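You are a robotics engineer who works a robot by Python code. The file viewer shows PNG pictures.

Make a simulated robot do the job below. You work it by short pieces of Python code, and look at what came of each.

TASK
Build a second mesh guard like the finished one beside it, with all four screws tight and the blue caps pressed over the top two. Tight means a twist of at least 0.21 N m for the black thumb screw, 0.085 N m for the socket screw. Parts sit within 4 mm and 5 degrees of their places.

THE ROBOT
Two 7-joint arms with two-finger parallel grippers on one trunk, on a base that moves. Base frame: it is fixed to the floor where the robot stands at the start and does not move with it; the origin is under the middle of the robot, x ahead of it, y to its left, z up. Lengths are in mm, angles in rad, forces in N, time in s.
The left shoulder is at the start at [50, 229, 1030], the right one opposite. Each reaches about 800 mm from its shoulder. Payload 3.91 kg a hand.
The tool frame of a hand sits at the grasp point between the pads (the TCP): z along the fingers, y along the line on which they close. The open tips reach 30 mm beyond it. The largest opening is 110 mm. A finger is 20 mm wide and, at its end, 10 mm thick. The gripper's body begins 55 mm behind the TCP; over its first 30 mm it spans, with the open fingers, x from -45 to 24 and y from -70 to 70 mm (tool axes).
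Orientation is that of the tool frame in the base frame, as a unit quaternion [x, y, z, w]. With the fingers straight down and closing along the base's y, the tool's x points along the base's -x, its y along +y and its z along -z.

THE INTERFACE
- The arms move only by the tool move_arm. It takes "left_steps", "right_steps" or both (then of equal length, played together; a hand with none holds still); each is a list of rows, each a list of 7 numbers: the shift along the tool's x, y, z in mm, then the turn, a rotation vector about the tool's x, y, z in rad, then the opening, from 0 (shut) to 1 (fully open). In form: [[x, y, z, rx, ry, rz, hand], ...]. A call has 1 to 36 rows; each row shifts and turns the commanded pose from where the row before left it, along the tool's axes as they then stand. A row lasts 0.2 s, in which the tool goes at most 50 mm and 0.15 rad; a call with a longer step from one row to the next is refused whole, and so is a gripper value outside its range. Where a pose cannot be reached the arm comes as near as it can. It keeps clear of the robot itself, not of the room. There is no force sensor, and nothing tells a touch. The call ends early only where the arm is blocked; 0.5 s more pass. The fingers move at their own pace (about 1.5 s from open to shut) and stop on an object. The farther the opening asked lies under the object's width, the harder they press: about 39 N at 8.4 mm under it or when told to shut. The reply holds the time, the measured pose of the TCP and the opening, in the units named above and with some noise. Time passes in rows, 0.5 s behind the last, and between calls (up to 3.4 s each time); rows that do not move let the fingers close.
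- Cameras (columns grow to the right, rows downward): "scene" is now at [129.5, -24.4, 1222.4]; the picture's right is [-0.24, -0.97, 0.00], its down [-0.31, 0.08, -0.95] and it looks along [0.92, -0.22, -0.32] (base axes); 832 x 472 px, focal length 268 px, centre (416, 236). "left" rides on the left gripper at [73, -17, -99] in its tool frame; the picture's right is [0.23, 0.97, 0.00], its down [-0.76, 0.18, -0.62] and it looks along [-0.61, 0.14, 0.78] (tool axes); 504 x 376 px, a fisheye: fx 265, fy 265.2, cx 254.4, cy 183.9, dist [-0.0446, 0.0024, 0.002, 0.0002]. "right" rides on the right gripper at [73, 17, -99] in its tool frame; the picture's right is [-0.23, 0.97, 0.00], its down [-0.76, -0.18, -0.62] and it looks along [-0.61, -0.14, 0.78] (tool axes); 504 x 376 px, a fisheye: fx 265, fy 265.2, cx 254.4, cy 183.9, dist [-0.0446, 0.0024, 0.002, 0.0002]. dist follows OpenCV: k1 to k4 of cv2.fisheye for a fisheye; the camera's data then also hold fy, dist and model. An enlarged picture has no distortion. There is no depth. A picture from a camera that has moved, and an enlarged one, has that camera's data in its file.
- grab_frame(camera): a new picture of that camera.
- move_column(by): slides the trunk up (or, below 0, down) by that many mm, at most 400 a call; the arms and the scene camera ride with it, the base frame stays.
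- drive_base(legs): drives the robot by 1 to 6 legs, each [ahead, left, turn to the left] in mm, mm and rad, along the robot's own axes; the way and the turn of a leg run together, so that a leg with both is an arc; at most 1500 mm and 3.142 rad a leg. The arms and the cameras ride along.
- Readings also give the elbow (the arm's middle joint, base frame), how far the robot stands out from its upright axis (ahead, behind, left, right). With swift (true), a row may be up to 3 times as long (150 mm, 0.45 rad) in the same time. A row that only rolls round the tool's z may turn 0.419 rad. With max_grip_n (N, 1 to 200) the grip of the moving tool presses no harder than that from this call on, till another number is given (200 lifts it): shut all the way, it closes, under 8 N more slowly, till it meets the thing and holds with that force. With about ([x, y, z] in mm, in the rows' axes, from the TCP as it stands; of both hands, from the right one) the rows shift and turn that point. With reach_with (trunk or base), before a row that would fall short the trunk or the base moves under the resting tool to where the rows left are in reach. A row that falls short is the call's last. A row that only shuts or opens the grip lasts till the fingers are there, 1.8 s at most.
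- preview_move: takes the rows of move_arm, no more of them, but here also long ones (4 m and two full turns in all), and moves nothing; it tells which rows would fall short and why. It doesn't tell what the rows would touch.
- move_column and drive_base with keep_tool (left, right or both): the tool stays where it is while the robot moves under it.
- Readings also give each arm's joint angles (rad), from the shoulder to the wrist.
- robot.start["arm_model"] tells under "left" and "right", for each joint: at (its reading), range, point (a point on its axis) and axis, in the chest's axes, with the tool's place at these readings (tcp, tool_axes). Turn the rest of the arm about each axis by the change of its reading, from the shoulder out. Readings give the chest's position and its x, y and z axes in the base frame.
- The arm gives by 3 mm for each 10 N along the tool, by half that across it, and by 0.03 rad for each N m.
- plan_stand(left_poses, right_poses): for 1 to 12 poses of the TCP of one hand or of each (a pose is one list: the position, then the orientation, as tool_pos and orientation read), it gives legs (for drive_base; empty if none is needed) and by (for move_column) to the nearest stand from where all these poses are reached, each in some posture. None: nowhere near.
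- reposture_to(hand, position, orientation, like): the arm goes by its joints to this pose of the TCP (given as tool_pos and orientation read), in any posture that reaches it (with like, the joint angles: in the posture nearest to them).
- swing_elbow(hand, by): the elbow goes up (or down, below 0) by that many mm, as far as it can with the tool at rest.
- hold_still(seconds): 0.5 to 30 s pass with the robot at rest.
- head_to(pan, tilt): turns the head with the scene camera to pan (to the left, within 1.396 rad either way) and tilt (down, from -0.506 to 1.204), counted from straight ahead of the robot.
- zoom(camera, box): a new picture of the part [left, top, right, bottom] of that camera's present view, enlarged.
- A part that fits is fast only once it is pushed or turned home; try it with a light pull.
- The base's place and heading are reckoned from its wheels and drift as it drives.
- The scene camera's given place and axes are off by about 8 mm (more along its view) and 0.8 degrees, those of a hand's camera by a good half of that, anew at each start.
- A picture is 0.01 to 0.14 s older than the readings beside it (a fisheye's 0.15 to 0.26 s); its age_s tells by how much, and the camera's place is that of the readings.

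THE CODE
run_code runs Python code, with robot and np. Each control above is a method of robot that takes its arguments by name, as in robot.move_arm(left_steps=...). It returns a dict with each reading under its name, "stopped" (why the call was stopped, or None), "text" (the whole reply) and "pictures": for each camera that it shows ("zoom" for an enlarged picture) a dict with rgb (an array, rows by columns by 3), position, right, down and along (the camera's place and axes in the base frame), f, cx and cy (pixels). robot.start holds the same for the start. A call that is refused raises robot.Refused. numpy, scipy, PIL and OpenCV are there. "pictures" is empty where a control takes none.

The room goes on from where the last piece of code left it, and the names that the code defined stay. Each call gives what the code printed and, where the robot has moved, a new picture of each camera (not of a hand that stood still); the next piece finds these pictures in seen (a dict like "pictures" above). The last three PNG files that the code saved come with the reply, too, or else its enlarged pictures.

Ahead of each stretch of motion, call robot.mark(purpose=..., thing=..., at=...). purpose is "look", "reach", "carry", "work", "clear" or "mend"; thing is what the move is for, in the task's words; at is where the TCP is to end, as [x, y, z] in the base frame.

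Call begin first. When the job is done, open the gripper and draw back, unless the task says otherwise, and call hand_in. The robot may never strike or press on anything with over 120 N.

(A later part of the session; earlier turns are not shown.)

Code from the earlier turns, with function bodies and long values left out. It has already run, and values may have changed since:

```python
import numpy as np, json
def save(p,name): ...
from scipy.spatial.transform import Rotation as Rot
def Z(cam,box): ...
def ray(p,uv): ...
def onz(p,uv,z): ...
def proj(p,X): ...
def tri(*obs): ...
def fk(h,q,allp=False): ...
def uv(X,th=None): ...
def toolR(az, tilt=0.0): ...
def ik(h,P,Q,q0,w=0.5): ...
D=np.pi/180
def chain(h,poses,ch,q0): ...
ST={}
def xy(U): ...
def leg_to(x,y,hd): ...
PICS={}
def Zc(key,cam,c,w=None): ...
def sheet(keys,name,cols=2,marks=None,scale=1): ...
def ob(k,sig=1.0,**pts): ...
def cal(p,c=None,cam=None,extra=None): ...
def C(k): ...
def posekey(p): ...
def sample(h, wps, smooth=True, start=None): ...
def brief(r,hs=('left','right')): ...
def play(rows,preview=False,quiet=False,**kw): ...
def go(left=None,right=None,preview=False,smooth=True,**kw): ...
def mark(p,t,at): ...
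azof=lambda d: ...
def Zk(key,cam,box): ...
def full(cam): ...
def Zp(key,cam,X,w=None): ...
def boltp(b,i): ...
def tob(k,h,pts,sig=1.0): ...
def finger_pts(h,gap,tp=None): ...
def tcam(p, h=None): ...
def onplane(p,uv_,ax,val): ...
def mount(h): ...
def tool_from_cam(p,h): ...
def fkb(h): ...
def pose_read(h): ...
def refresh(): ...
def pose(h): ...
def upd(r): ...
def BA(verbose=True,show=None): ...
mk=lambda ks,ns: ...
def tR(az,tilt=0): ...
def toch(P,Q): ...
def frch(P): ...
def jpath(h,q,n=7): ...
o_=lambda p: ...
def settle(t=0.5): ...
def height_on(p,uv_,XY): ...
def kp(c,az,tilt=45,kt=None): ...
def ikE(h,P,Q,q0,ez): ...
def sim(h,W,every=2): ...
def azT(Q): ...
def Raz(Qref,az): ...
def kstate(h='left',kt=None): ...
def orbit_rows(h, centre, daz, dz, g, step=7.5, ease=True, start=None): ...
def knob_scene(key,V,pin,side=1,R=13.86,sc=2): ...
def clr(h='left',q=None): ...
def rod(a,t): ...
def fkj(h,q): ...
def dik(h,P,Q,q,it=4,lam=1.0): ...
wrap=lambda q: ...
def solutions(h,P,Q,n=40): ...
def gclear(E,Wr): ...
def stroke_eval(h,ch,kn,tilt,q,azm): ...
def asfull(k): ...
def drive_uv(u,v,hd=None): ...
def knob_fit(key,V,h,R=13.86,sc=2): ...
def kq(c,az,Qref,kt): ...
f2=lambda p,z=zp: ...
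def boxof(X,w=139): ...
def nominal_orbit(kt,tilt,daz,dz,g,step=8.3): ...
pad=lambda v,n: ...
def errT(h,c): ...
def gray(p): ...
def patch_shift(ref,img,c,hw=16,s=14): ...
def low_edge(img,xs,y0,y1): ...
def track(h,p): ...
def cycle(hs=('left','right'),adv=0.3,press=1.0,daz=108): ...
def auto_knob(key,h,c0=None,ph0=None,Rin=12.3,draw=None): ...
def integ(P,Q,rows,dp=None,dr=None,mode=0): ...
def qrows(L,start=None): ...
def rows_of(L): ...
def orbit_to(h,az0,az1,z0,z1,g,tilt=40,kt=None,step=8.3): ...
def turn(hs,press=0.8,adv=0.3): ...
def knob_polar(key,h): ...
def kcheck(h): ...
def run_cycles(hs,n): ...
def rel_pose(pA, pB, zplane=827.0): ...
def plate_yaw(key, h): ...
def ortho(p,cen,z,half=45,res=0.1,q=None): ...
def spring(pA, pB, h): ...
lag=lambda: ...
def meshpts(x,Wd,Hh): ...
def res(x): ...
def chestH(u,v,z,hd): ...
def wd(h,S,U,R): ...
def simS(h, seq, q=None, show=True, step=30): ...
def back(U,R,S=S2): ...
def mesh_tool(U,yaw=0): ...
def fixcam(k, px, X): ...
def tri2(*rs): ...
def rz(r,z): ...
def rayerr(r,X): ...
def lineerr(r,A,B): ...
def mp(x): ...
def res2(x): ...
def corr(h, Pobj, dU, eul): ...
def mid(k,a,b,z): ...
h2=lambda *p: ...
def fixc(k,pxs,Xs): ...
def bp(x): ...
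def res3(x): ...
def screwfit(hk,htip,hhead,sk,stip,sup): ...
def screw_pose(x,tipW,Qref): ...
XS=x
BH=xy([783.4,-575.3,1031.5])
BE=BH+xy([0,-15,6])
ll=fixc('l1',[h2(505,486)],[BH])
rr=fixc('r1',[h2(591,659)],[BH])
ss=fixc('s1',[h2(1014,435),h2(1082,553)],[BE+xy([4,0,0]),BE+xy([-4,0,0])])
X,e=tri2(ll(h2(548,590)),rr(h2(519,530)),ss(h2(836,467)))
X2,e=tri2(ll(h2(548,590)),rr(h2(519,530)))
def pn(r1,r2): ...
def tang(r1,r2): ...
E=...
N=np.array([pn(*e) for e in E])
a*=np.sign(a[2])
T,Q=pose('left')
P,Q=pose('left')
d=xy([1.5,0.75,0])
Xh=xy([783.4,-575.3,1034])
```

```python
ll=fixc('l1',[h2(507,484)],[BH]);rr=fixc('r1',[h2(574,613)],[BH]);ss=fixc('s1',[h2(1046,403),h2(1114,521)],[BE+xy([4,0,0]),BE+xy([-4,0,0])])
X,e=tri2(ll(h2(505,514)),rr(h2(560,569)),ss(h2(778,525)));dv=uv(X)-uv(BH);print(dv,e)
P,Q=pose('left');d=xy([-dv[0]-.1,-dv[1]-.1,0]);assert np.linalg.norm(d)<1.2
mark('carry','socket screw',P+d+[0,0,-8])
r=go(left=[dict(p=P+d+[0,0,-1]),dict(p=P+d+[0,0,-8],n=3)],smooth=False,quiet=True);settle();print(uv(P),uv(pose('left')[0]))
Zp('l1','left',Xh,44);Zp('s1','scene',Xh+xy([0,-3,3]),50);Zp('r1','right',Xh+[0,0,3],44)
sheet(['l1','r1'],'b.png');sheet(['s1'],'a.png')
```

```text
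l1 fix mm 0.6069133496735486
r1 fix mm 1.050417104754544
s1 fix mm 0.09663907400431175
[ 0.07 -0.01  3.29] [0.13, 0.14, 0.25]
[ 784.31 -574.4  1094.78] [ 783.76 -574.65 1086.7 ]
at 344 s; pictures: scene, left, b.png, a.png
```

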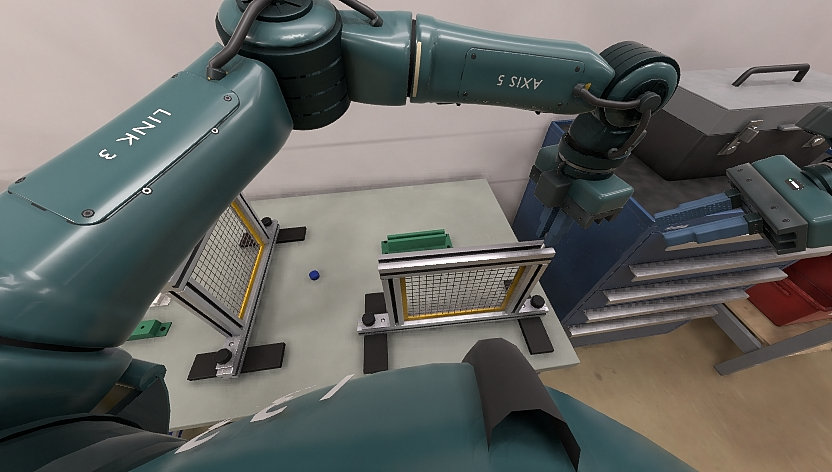

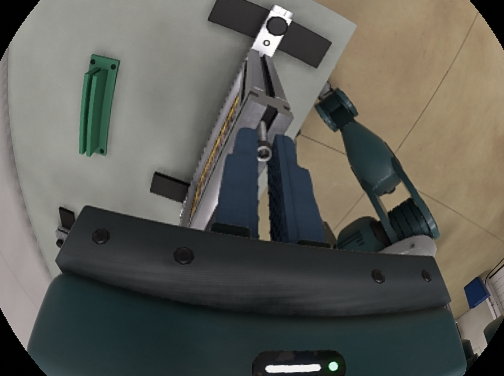

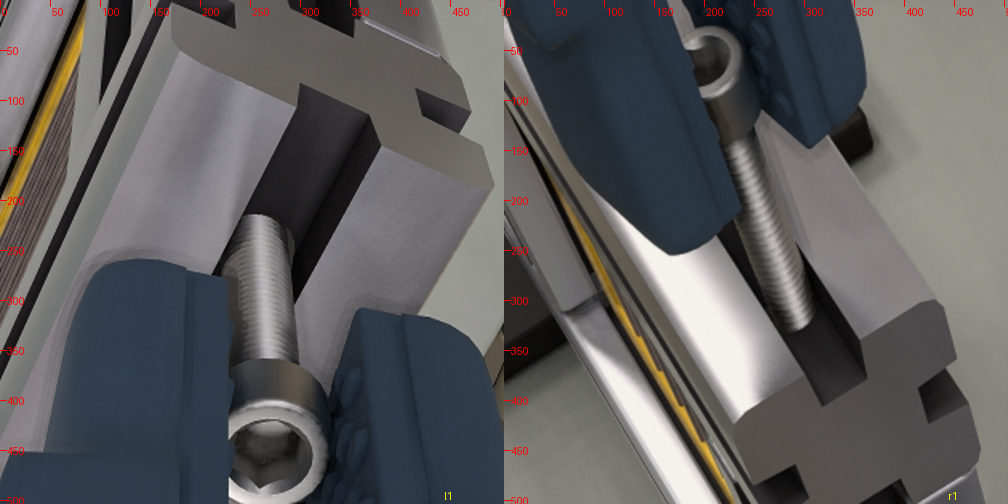

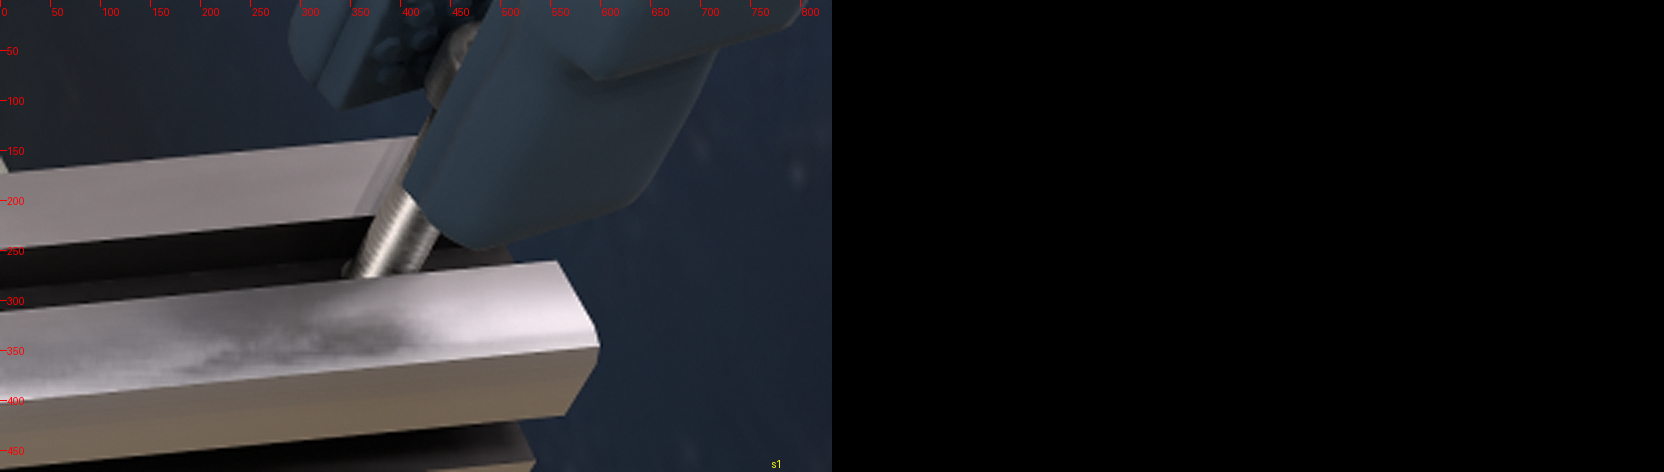

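```python
P,Q=pose('left');d=xy([-0.2,-0.3,0])
mark('carry','socket screw',P+d+[0,0,-19.3])
r=go(left=[dict(p=P+d+[0,0,-16],n=3),dict(p=P+d+[0,0,-19.3],n=2)],smooth=False,quiet=True);settle();print(uv(P),uv(pose('left')[0]))
Zp('l1','left',Xh+[0,0,6],44);Zp('s1','scene',Xh+xy([0,-3,-8]),70);Zp('r1','right',Xh+[0,0,3],54)
sheet(['l1','r1'],'b.png');sheet(['s1'],'a.png',cols=1,scale=2)
```

```text
[ 783.76 -574.65 1086.7 ] [ 783.7  -573.62 1069.09]
at 345 s; pictures: scene, left, b.png, a.png
```

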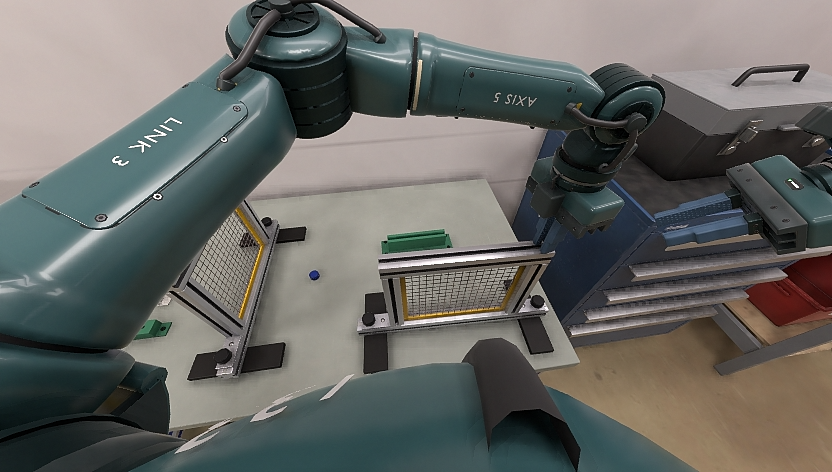

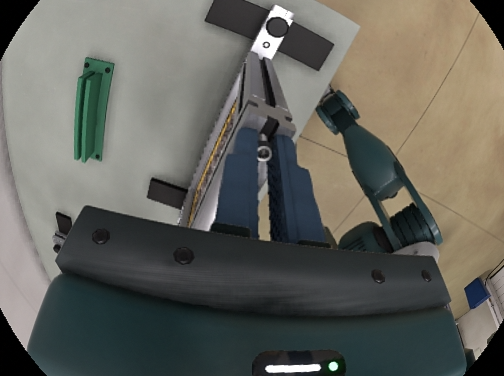

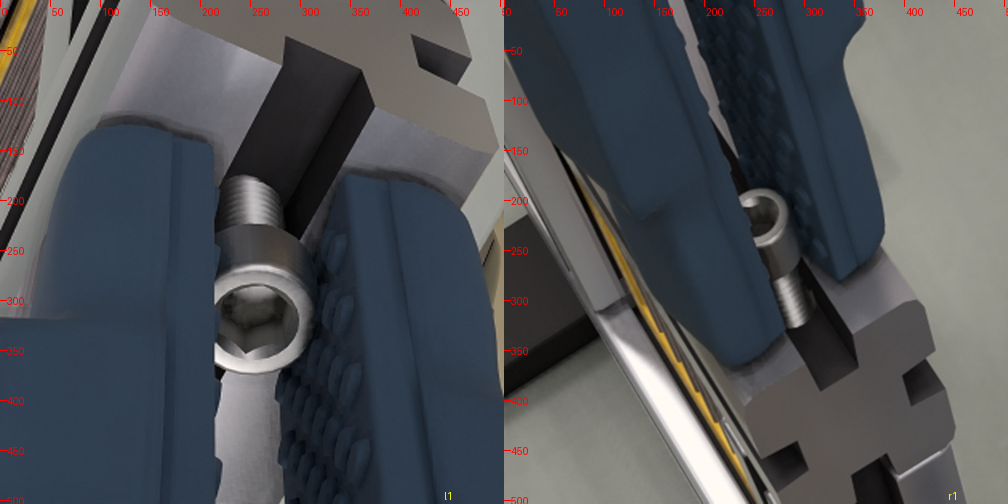

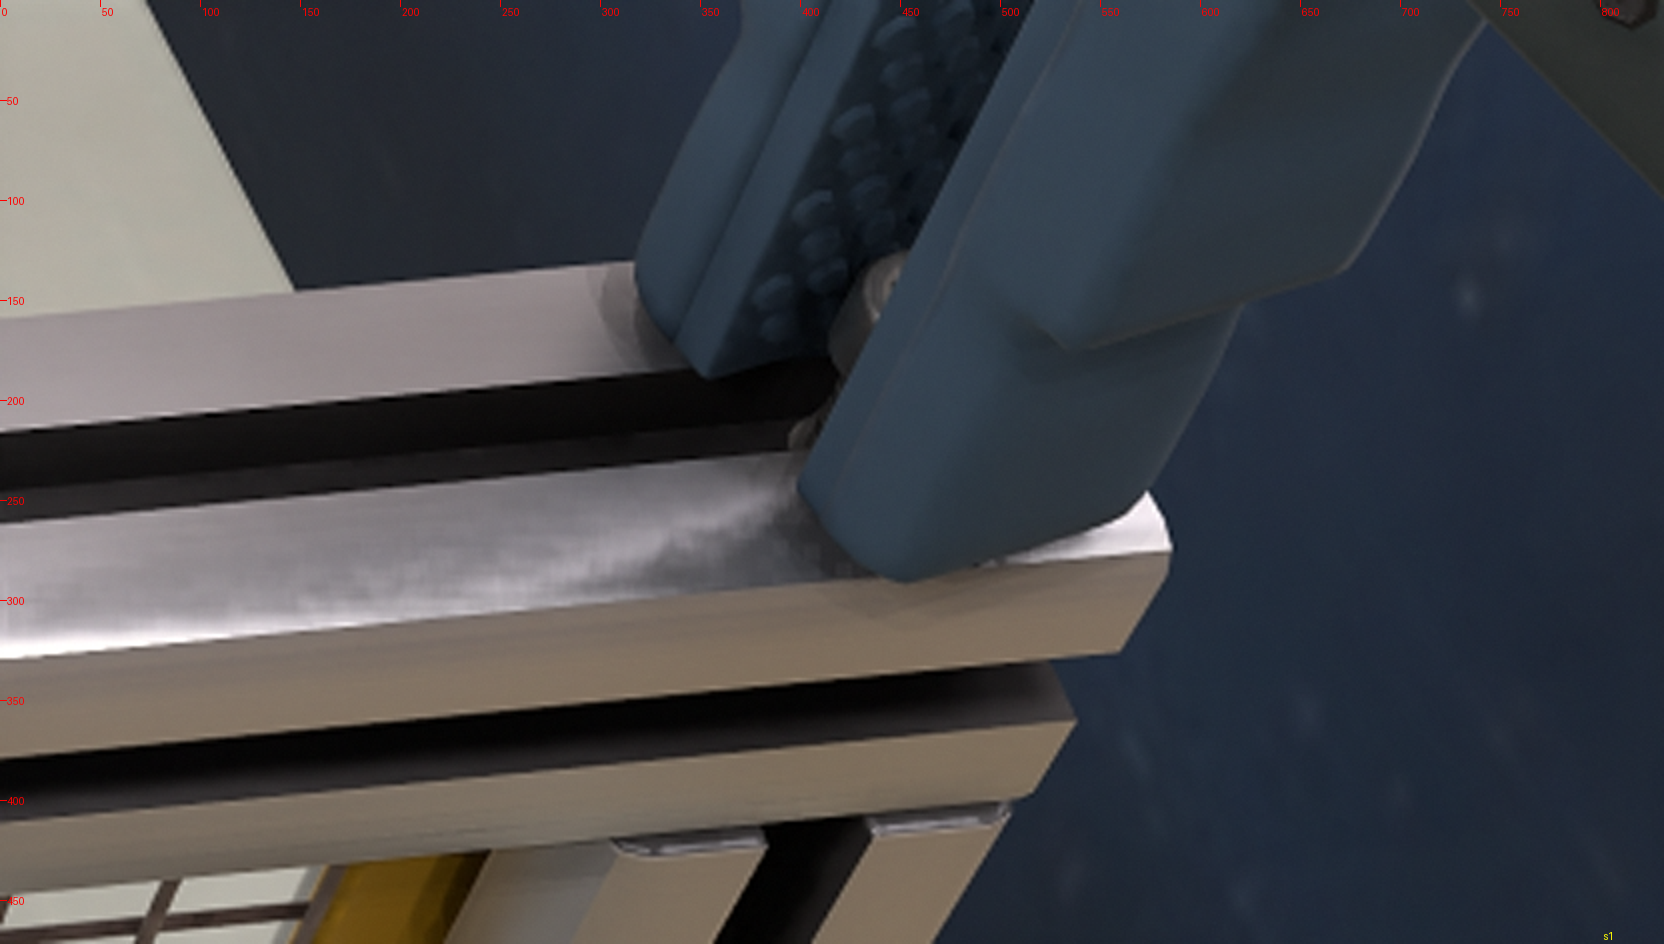

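```python
ll=fixc('l1',[(375,106),(281.5,69)],[BE+xy([-4,0,0]),BE+xy([4,0,0])]);rr=fixc('r1',[(348,334),(318,391),(354,366)],[BE+xy([4,0,0]),BE+xy([-3.5,0,-6]),BE+xy([3.5,0,-6])])
X,e=tri2(ll((261,320)),rr((254,217)));print(uv(X)-uv(BH)-[0,0,6],e)
t=tcam(PICS['l1']);print(onz(t,(261,320),20.4))
ss=fixc('s1',[h2(767,848),h2(872,838)],[xy([783-15,-575.8+4,1007.2]),xy([783-15,-575.8-4,1007.2])])
print(uv(rz(ss(h2(1120,651)),1026.5))+[15,15,0],uv(rz(ss(h2(1077,719)),1018.5))+[15,15,0])
```

```text
l1 fix mm 1.0992767295403556
r1 fix mm 1.41636192663839
[-0.58 -1.21 11.57] [0.13, 0.13]
[ 0.99  0.77 20.4 ]
s1 fix mm 0.14530466689938543
[ 783.54 -575.42 1026.5 ] [ 783.71 -575.52 1018.5 ]
at 345 s; pictures: none, as the robot has not moved
```

```python
P,Q=pose('left');Cc=P+Q@[0.7,0.25,23]
L=[(P,Q,0)]
for a in np.linspace(0,2.94,21)[1:]:
    Rr=Rot.from_rotvec([0,0,-a]).as_matrix();L.append((Cc+Rr@(P-Cc)+[0,0,-a/(2*np.pi)],Rr@Q,0))
rows=rows_of(L);print(rows[:3]);play({'left':rows},preview=True)
mark('work','socket screw',L[-1][0])
r=play({'left':rows});settle();print(uv(P),uv(pose('left')[0]))
Zp('l1','left',Xh+[0,0,6],44);Zp('s1','scene',Xh+xy([0,-3,-8]),70);Zp('r1','right',Xh+[0,0,3],54)
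sheet(['l1','r1'],'b.png');sheet(['s1'],'a.png',cols=1,scale=2)
```

```text
[[0.1, -0.1, 0.0, -0.002, -0.002, 0.147, 0.0], [0.1, -0.2, 0.0, -0.002, -0.003, 0.147, 0.0], [0.1, -0.1, 0.1, -0.002, -0.002, 0.147, 0.0]]
20 rows: every row is in reach
t 349.9 stopped None
left [ 639.8  -733.11 1068.34] az 101.03 zaxis [0.0153, 0.0184, -0.9997] gap 8.4 q [1.672, -0.159, -1.628, 1.243, -1.459, 1.557, -2.602] elb [718.4, -451.5, 1268.8]
  > left joints allow a turn about the tool's z of: [0.349, -5.76]
[ 783.7  -573.62 1069.09] [ 782.55 -577.52 1068.57]
at 350 s; pictures: scene, left, b.png, a.png
```

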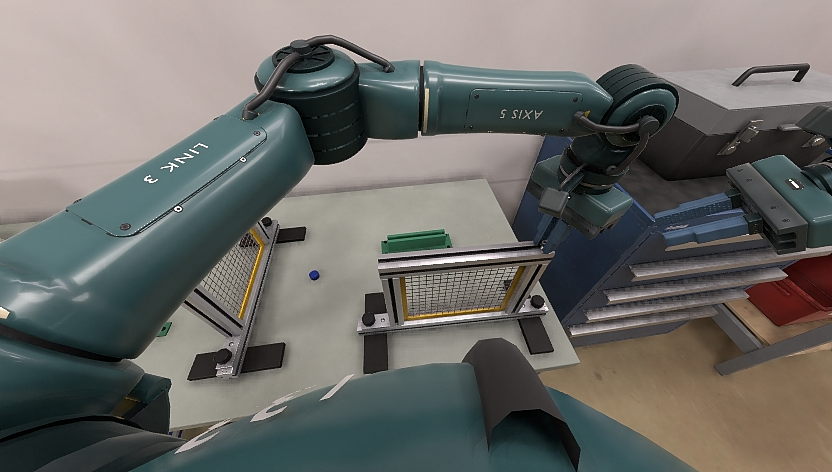

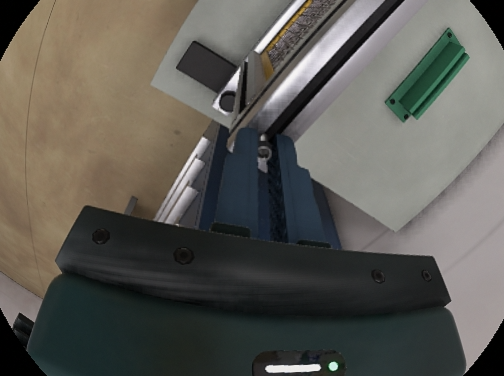

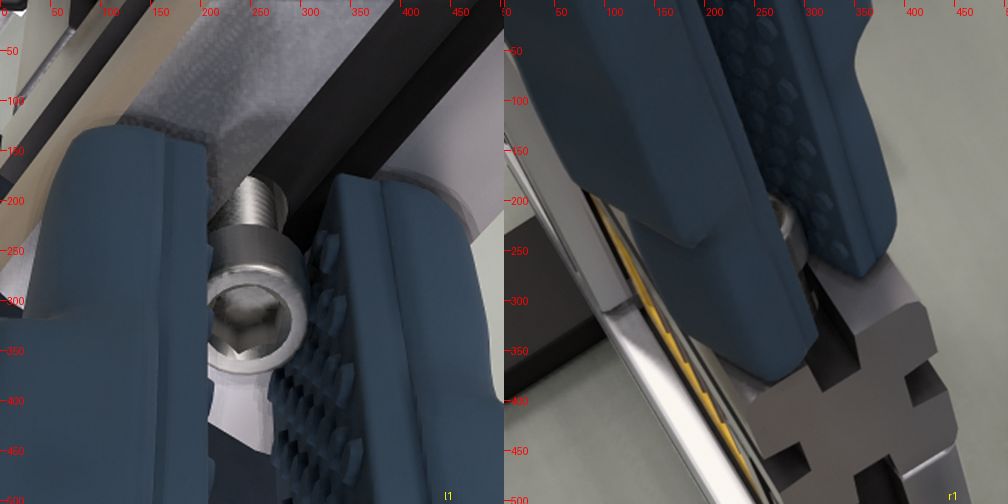

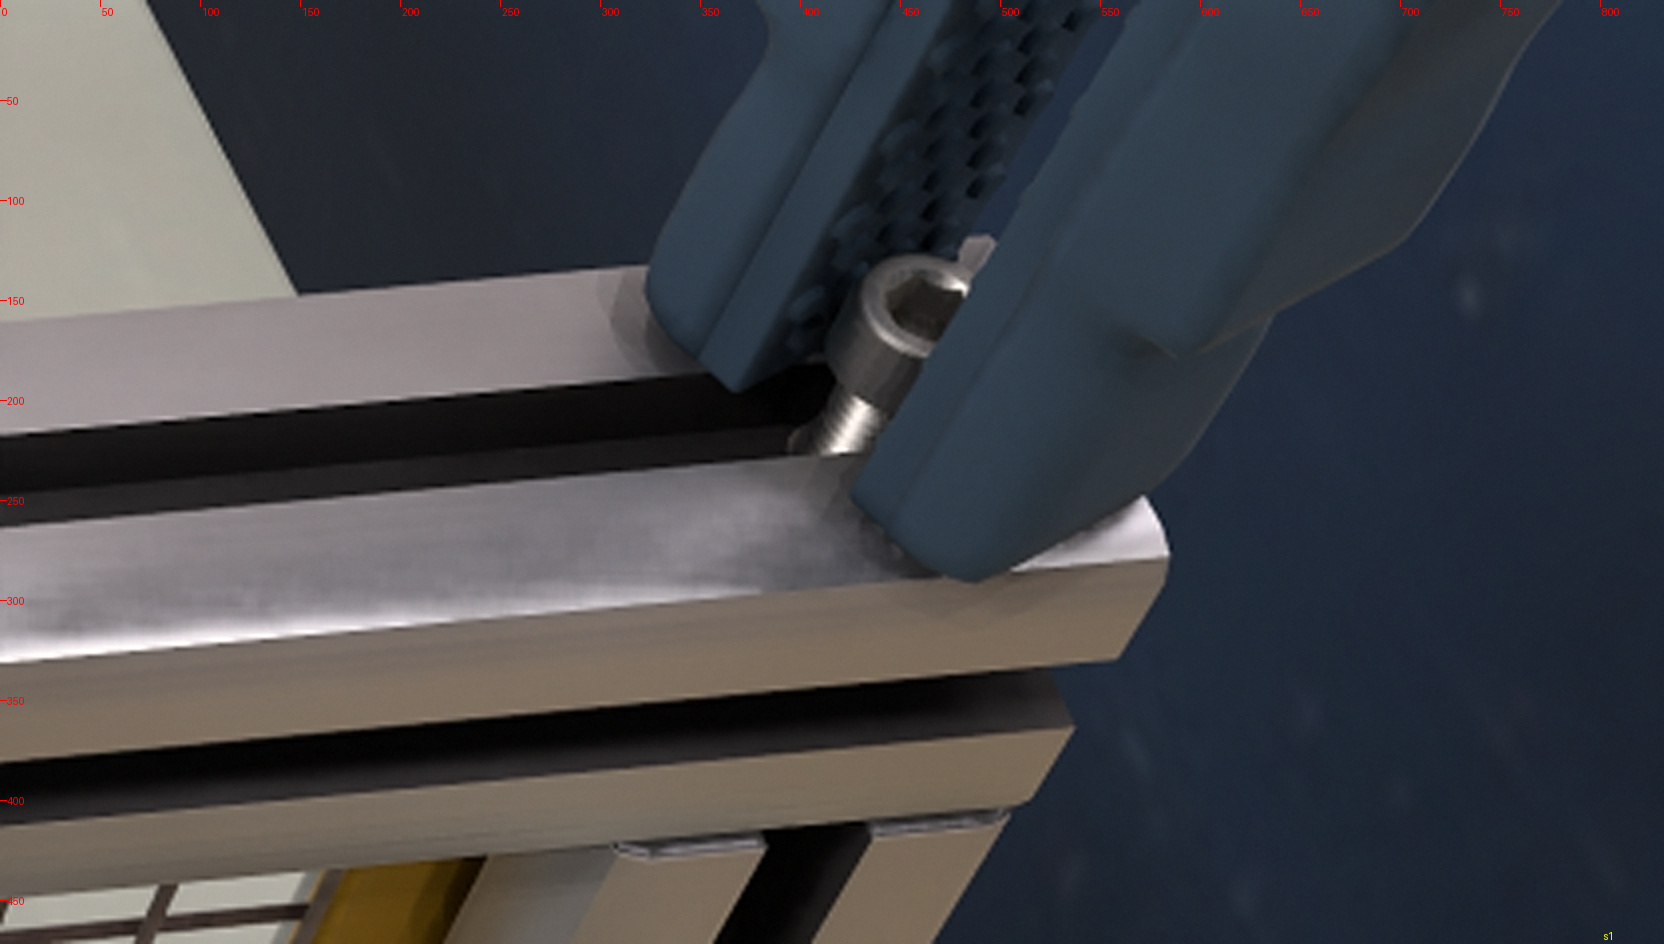

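```python
Zp('s2','scene',xy([836,286,815]),60);sheet(['s2'],'a.png')
P,Q=pose('left');PB2=xy([836,286.5,824.5+29.3+28])
W=[dict(p=P+[0,0,35],g=0.22,v=25),dict(p=xy([800,-430,1115]),R=tR(-195,0)),dict(p=xy([835,-220,1115]),R=tR(-135,0)),dict(p=xy([860,0,1110]),R=tR(-80,0)),dict(p=xy([850,140,1080]),R=tR(-50,0)),dict(p=xy([838,275,970]),R=tR(-35,0)),dict(p=PB2,v=34)]
sim('left',W,3);go(left=W,preview=True)
```

```text
0.0 [ 1.67 -0.16 -1.63  1.26 -1.46  1.55 -2.6 ] elb [ 802. -282. 1268.] wr [ 781. -581. 1259.] tcp [ 783. -578. 1069.]
0.0 [ 1.74 -0.08 -1.58  1.34 -1.41  1.6  -2.45] elb [ 810. -260. 1288.] wr [ 784. -560. 1295.] tcp [ 785. -556. 1105.]
0.0 [ 1.76  0.13 -1.59  1.6  -1.38  1.58 -2.02] elb [ 831. -197. 1296.] wr [ 792. -495. 1300.] tcp [ 793. -493. 1110.]
0.0 [ 1.79  0.35 -1.6   1.81 -1.36  1.56 -1.64] elb [ 838. -131. 1302.] wr [ 800. -429. 1305.] tcp [ 800. -429. 1115.]
0.0 [ 1.82  0.61 -1.63  2.   -1.35  1.56 -1.33] elb [ 828.  -51. 1303.] wr [ 813. -351. 1305.] tcp [ 813. -351. 1115.]
0.0 [ 1.86  0.88 -1.66  2.12 -1.35  1.58 -1.08] elb [ 797.   27. 1296.] wr [ 826. -272. 1305.] tcp [ 826. -272. 1115.]
0.0 [ 1.89  1.15 -1.69  2.18 -1.37  1.64 -0.91] elb [ 748.   93. 1281.] wr [ 838. -192. 1304.] tcp [ 838. -192. 1114.]
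0.0 [ 1.91  1.4  -1.7   2.17 -1.41  1.71 -0.8 ] elb [ 688.  141. 1259.] wr [ 847. -110. 1302.] tcp [ 847. -110. 1112.]
0.0 [ 1.92  1.6  -1.7   2.08 -1.47  1.77 -0.73] elb [ 635.  166. 1239.] wr [ 857.  -27. 1301.] tcp [ 857.  -27. 1111.]
0.0 [ 1.91  1.79 -1.69  1.93 -1.57  1.79 -0.69] elb [ 582.  179. 1220.] wr [ 855.   70. 1285.] tcp [ 855.   70. 1095.]
0.0 [ 1.88  1.9  -1.74  1.71 -1.65  1.7  -0.71] elb [ 550.  181. 1210.] wr [ 848.  167. 1248.] tcp [ 848.  167. 1058.]
0.0 [ 1.85  1.9  -1.91  1.42 -1.65  1.49 -0.82] elb [ 548.  181. 1209.] wr [ 840.  248. 1182.] tcp [840. 248. 992.]
0.0 [ 1.87  1.8  -2.24  1.19 -1.49  1.19 -0.92] elb [ 576.  179. 1210.] wr [ 837.  283. 1101.] tcp [837. 283. 911.]
0.0 [ 1.87  1.74 -2.41  1.11 -1.36  1.07 -0.97] elb [ 595.  176. 1213.] wr [ 836.  286. 1072.] tcp [836. 286. 882.]
38 rows: every row is in reach
at 350 s; pictures: scene, a.png
```

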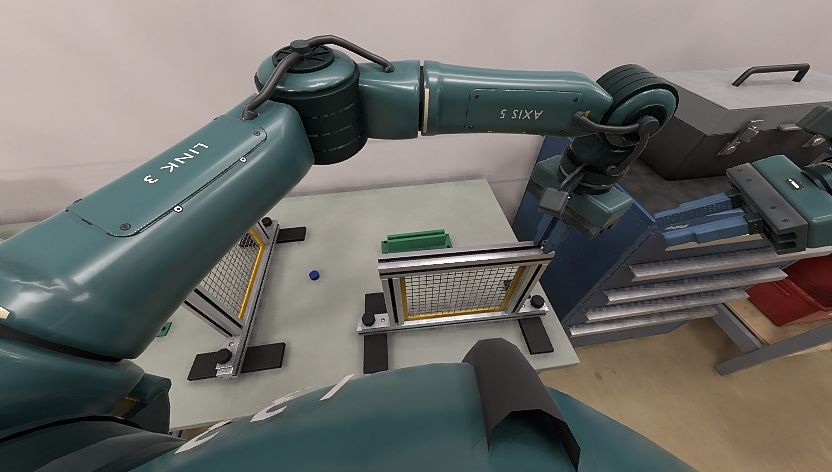

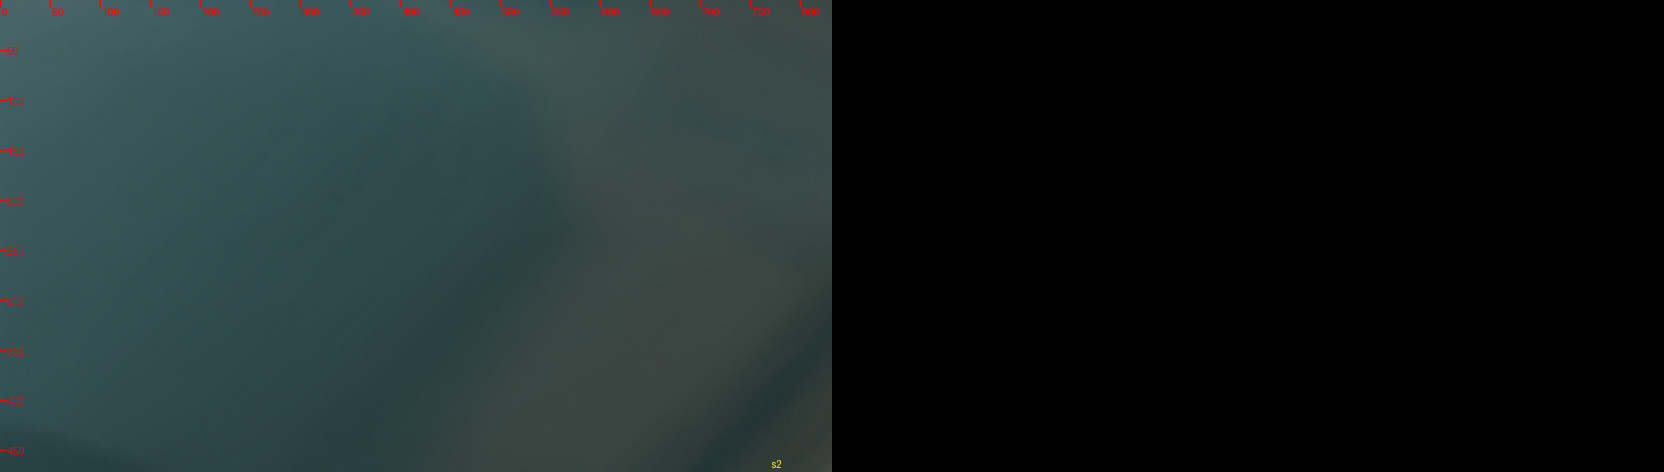

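```python
mark('clear','socket screw',P+[0,0,35])
r=play({'left':[[0,0,-1.8,0,0,0,0],[0,0,0,0,0,0,0.22]]},quiet=True)
P,Q=pose('left')
W=[dict(p=P+[0,0,33],g=0.22,v=25),dict(p=xy([800,-430,1115]),R=tR(-197,0),w=.145),dict(p=xy([835,-220,1115]),R=tR(-140,0),w=.145),dict(p=xy([860,0,1110]),R=tR(-83,0),w=.145),dict(p=xy([850,140,1080]),R=tR(-52,0),w=.145),dict(p=xy([838,275,970]),R=tR(-35,0),v=46),dict(p=PB2,v=34)]
print(len(sample('left',W))-1)
mark('reach','socket screw',PB2)
r=go(left=W);settle();print(uv(pose('left')[0]))
Zp('l1','left',xy([836,286.5,815]),50);Zp('s1','scene',xy([836,286.5,820]),60)
sheet(['l1'],'a.png',cols=1,scale=2);sheet(['s1'],'b.png',cols=1,scale=2)
Zp('sr','scene',xy([783.4,-575.3,1035]),50);Zp('r1','right',xy([783.4,-575.3,1040]),44);sheet(['sr','r1'],'c.png')
```

```text
34
t 358.2 stopped None
left [882.45  96.94 883.73] az 312.10 zaxis [0.0014, 0.0003, -1.0] gap 24.4 q [1.751, 1.705, -2.323, 1.105, -1.311, 1.051, -0.977] elb [624.3, 40.1, 1217.1]
  > left joints allow a turn about the tool's z of: [1.92, -3.84]
[840.43 286.36 883.91]
at 359 s; pictures: scene, left, a.png, b.png, c.png
```

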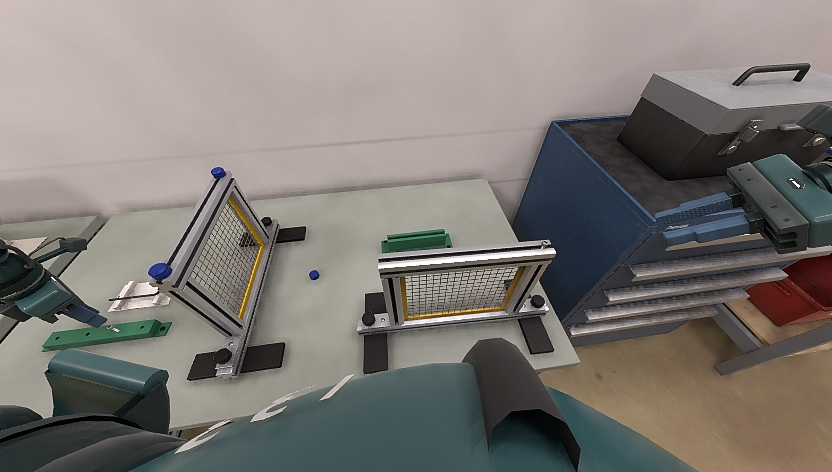

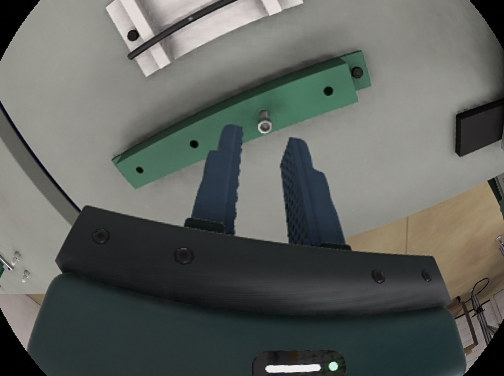

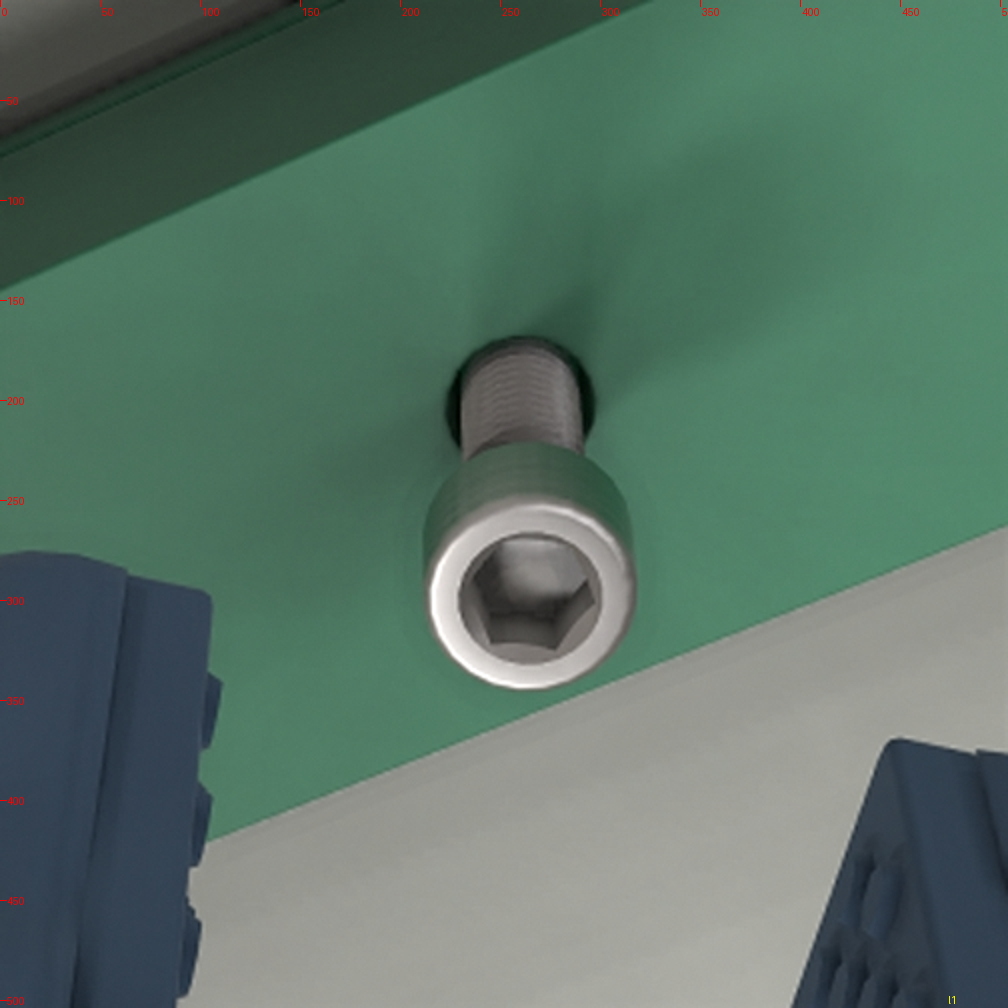

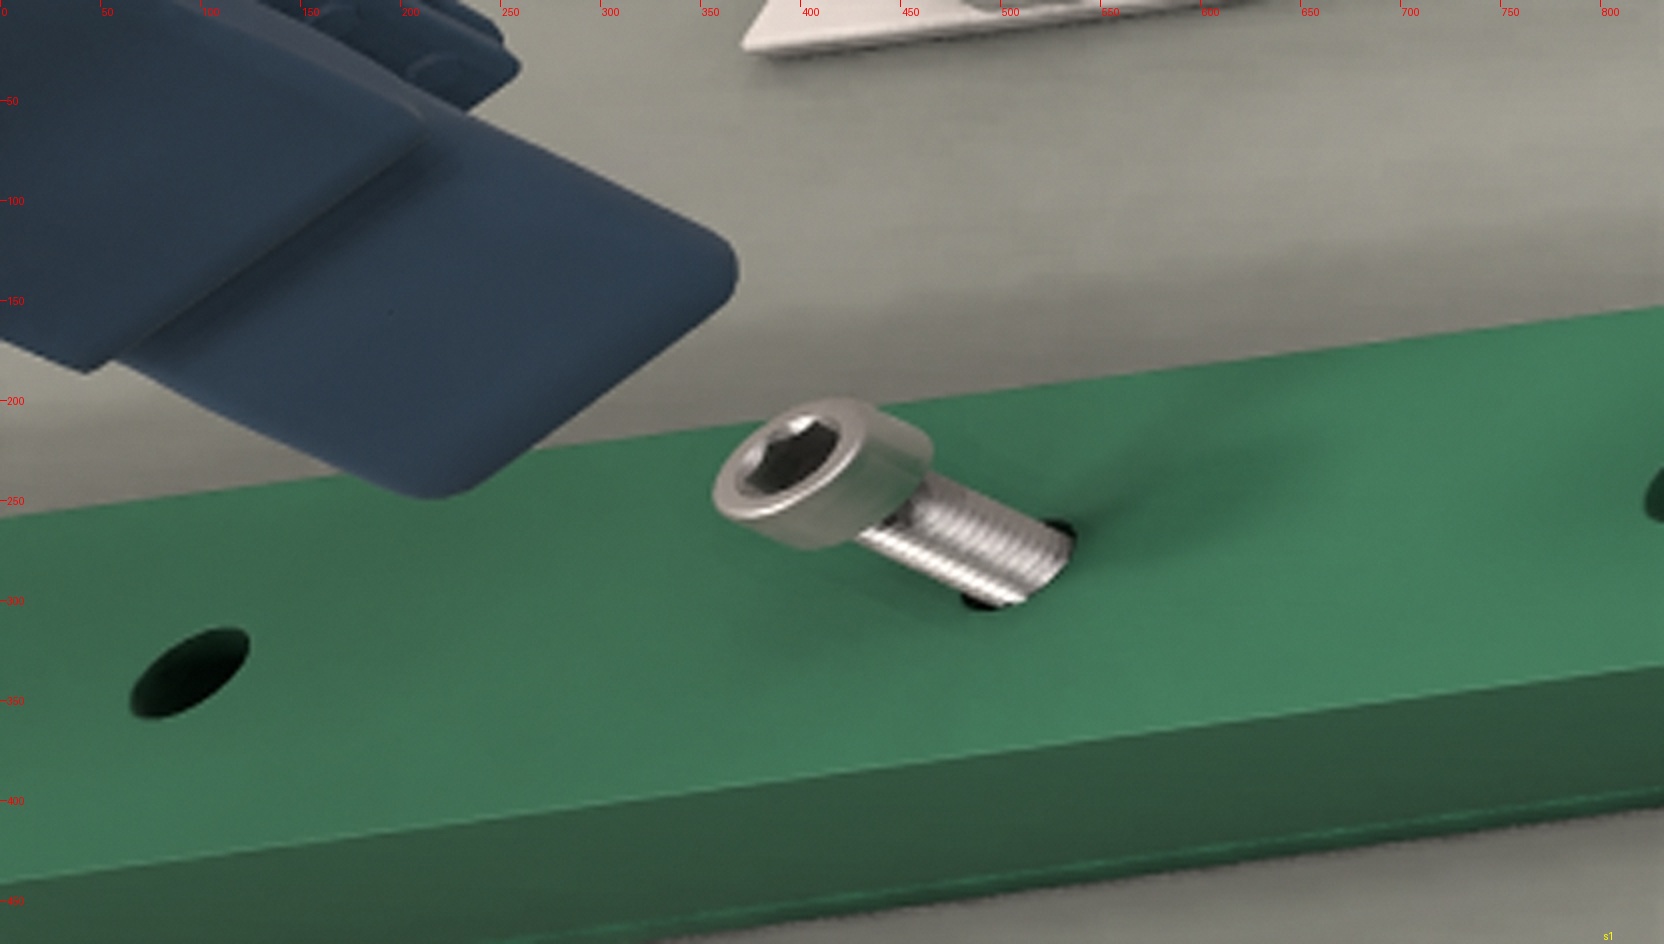

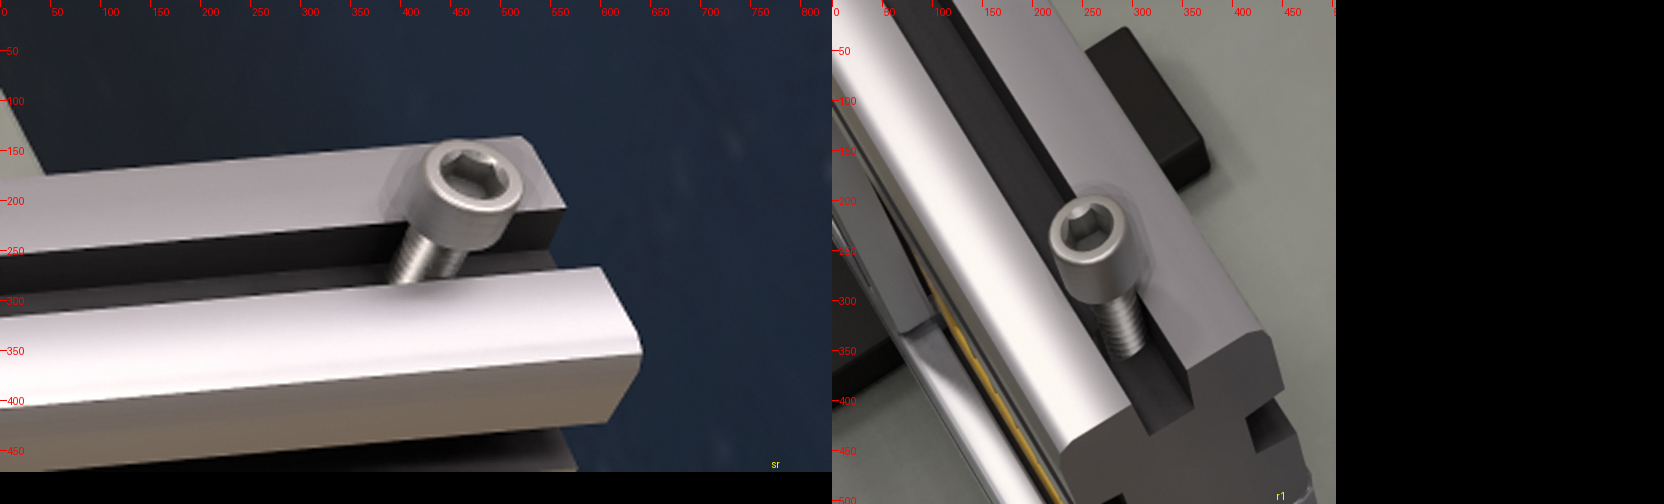

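```python
X,e=tri((C('l1'),h2(530,598)),(C('s1'),h2(788,456)));print('head top',uv(X),e)
X2,e=tri((C('l1'),h2(520,408)),(C('s1'),h2(1019,565)));print('hole',uv(X2),e)
print(uv(onz(C('l1'),h2(530,598),825)))
ss=fixc('sr',[(566,208),(600,266)],[BE+xy([4,0,0]),BE+xy([-4,0,0])]);rr=fixc('r1',[(1187-832,370),(1131-832,402)],[BE+xy([4,0,0]),BE+xy([-4,0,0])])
XA,e=tri2(ss((474,174)),rr((1087-832,227)));print('A',uv(XA)-uv(BH)-[0,0,6],e)
```

```text
head top [836.73 285.57 824.96] [0.47, 0.47]
hole [836.67 285.57 803.97] [0.44, 0.44]
[837.14 285.22 825.  ]
sr fix mm 1.499621804523177
r1 fix mm 0.741428421157465
A [ 1.13 -0.29 10.51] [0.02, 0.02]
at 359 s; pictures: none, as the robot has not moved
```

```python
PS=xy([837.0,285.35,847.0]);mark('reach','socket screw',PS)
r=go(left=[dict(p=PS,R=tR(-35,0),v=14,g=0.2)],quiet=True);settle();print(uv(pose('left')[0]),ST['left_finger_gap'])
Zp('l1','left',xy([837,285.3,820]),50);Zp('s1','scene',xy([837,285.3,820]),60)
sheet(['l1','s1'],'a.png')
```

```text
[837.41 285.3  847.63] 22.1
at 360 s; pictures: scene, left, a.png
```

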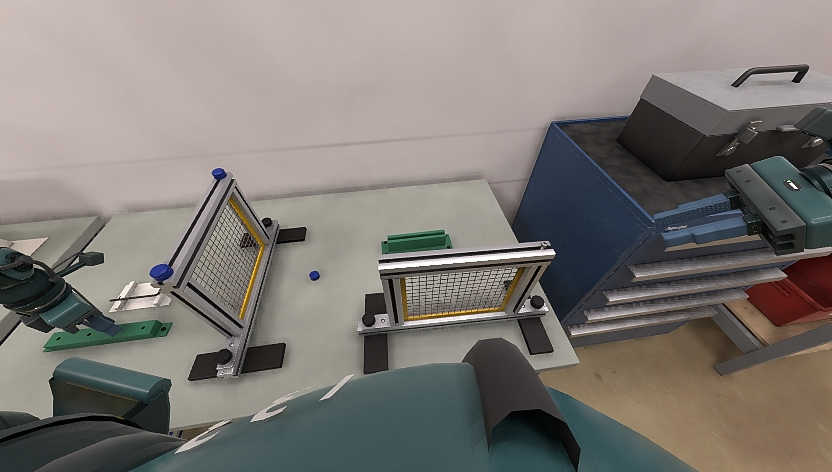

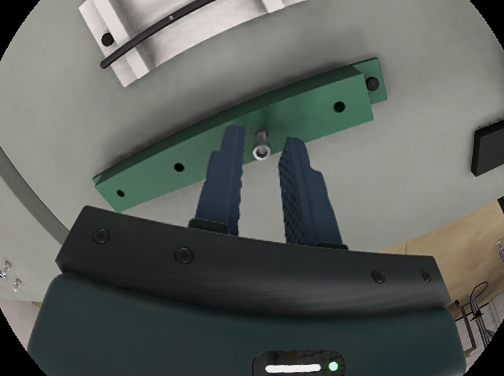

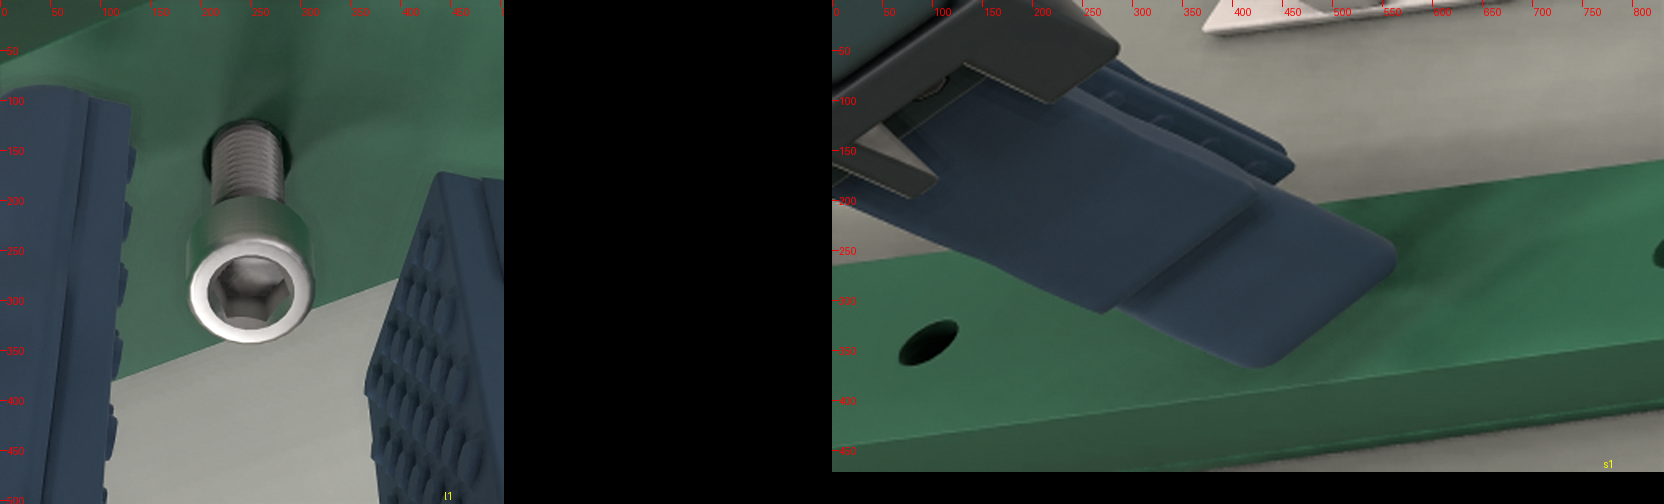

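```python
t=tcam(PICS['l1']);hh=onz(t,(251,292),22);print(hh);assert np.abs(hh[:2]).max()<1.6
r=play({'left':[[0,0,0,0,0,0,0]]},max_grip_n=25,quiet=True);print(ST['left_finger_gap'])
P,Q=pose('left')
Pt=xy([784,-325.5,1037.5+12+62.5])
W=[dict(p=P+[0,0,30],v=12),dict(p=P+xy([0,-5,100]),v=40),dict(p=xy([850,150,1110]),R=tR(-15,0),v=46),dict(p=xy([865,0,1140]),R=tR(10,0)),dict(p=xy([800,-290,1135]),R=tR(54,0)),dict(p=Pt+[0,0,8],v=25),dict(p=Pt,v=10)]
sim('left',W,3);go(left=W,preview=True)
```

```text
[ 0.35 -0.35 22.  ]
8.8
0.0 [ 1.67  1.59 -2.51  1.04 -1.06  0.87 -1.05] elb [ 630.  168. 1223.] wr [ 836.  285. 1038.] tcp [836. 285. 848.]
0.0 [ 1.71  1.72 -2.29  1.13 -1.32  1.04 -0.96] elb [ 597.  177. 1222.] wr [ 836.  284. 1074.] tcp [836. 284. 884.]
0.0 [ 1.72  1.88 -1.88  1.39 -1.59  1.4  -0.71] elb [ 551.  183. 1222.] wr [ 839.  254. 1171.] tcp [839. 254. 981.]
0.0 [ 1.77  1.88 -1.62  1.68 -1.62  1.72 -0.24] elb [ 550.  183. 1223.] wr [ 847.  176. 1268.] tcp [ 847.  176. 1078.]
0.0 [ 1.82  1.76 -1.53  1.89 -1.52  1.85  0.39] elb [ 588.  179. 1231.] wr [ 857.   75. 1315.] tcp [ 857.   75. 1125.]
0.0 [ 1.83  1.56 -1.52  2.06 -1.42  1.84  1.1 ] elb [ 647.  162. 1246.] wr [ 857.  -36. 1329.] tcp [ 857.  -36. 1139.]
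0.0 [ 1.83  1.3  -1.53  2.2  -1.34  1.76  1.78] elb [ 714.  124. 1266.] wr [ 832. -145. 1328.] tcp [ 832. -145. 1138.]
0.0 [ 1.83  0.94 -1.55  2.19 -1.31  1.67  2.41] elb [ 787.   44. 1291.] wr [ 808. -254. 1326.] tcp [ 808. -254. 1136.]
0.0 [ 1.81  0.7  -1.58  2.14 -1.34  1.59  2.69] elb [ 819.  -22. 1298.] wr [ 786. -321. 1310.] tcp [ 786. -321. 1120.]
0.0 [ 1.8   0.68 -1.59  2.15 -1.36  1.58  2.7 ] elb [ 822.  -27. 1295.] wr [ 784. -326. 1302.] tcp [ 784. -326. 1112.]
26 rows: every row is in reach
at 362 s; pictures: scene, left
```

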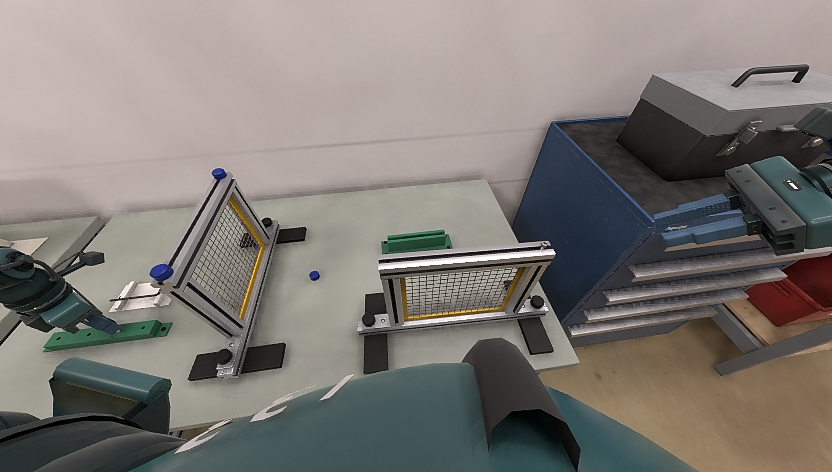

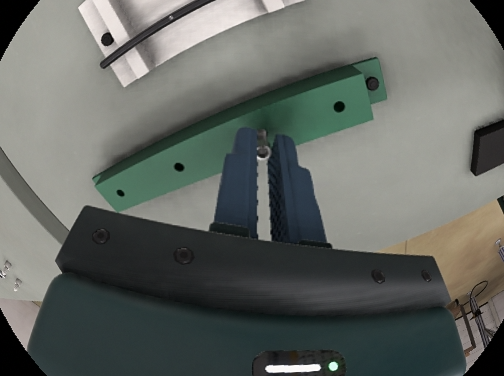

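```python
mark('carry','socket screw',Pt)
r=go(left=W);settle();print(uv(pose('left')[0]))
Xh=xy([784,-325.5,1045])
Zp('l1','left',Xh+[0,0,8],44);Zp('s1','scene',Xh+[0,0,6],60);Zp('r1','right',Xh,30)
sheet(['s1'],'a.png',cols=1,scale=2);sheet(['l1'],'b.png',cols=1,scale=2);sheet(['r1'],'c.png',cols=1,scale=1)
```

```text
t 367.3 stopped None
left [ 694.14 -488.3  1109.81] az 41.26 zaxis [0.0025, -0.0035, -1.0] gap 8.7 q [1.749, 0.686, -1.538, 2.145, -1.379, 1.614, 2.705] elb [798.7, -202.8, 1284.3]
  > left joints allow a turn about the tool's z of: [5.76, -0.349]
[ 783.75 -325.25 1109.97]
at 368 s; pictures: scene, left, a.png, b.png, c.png
```

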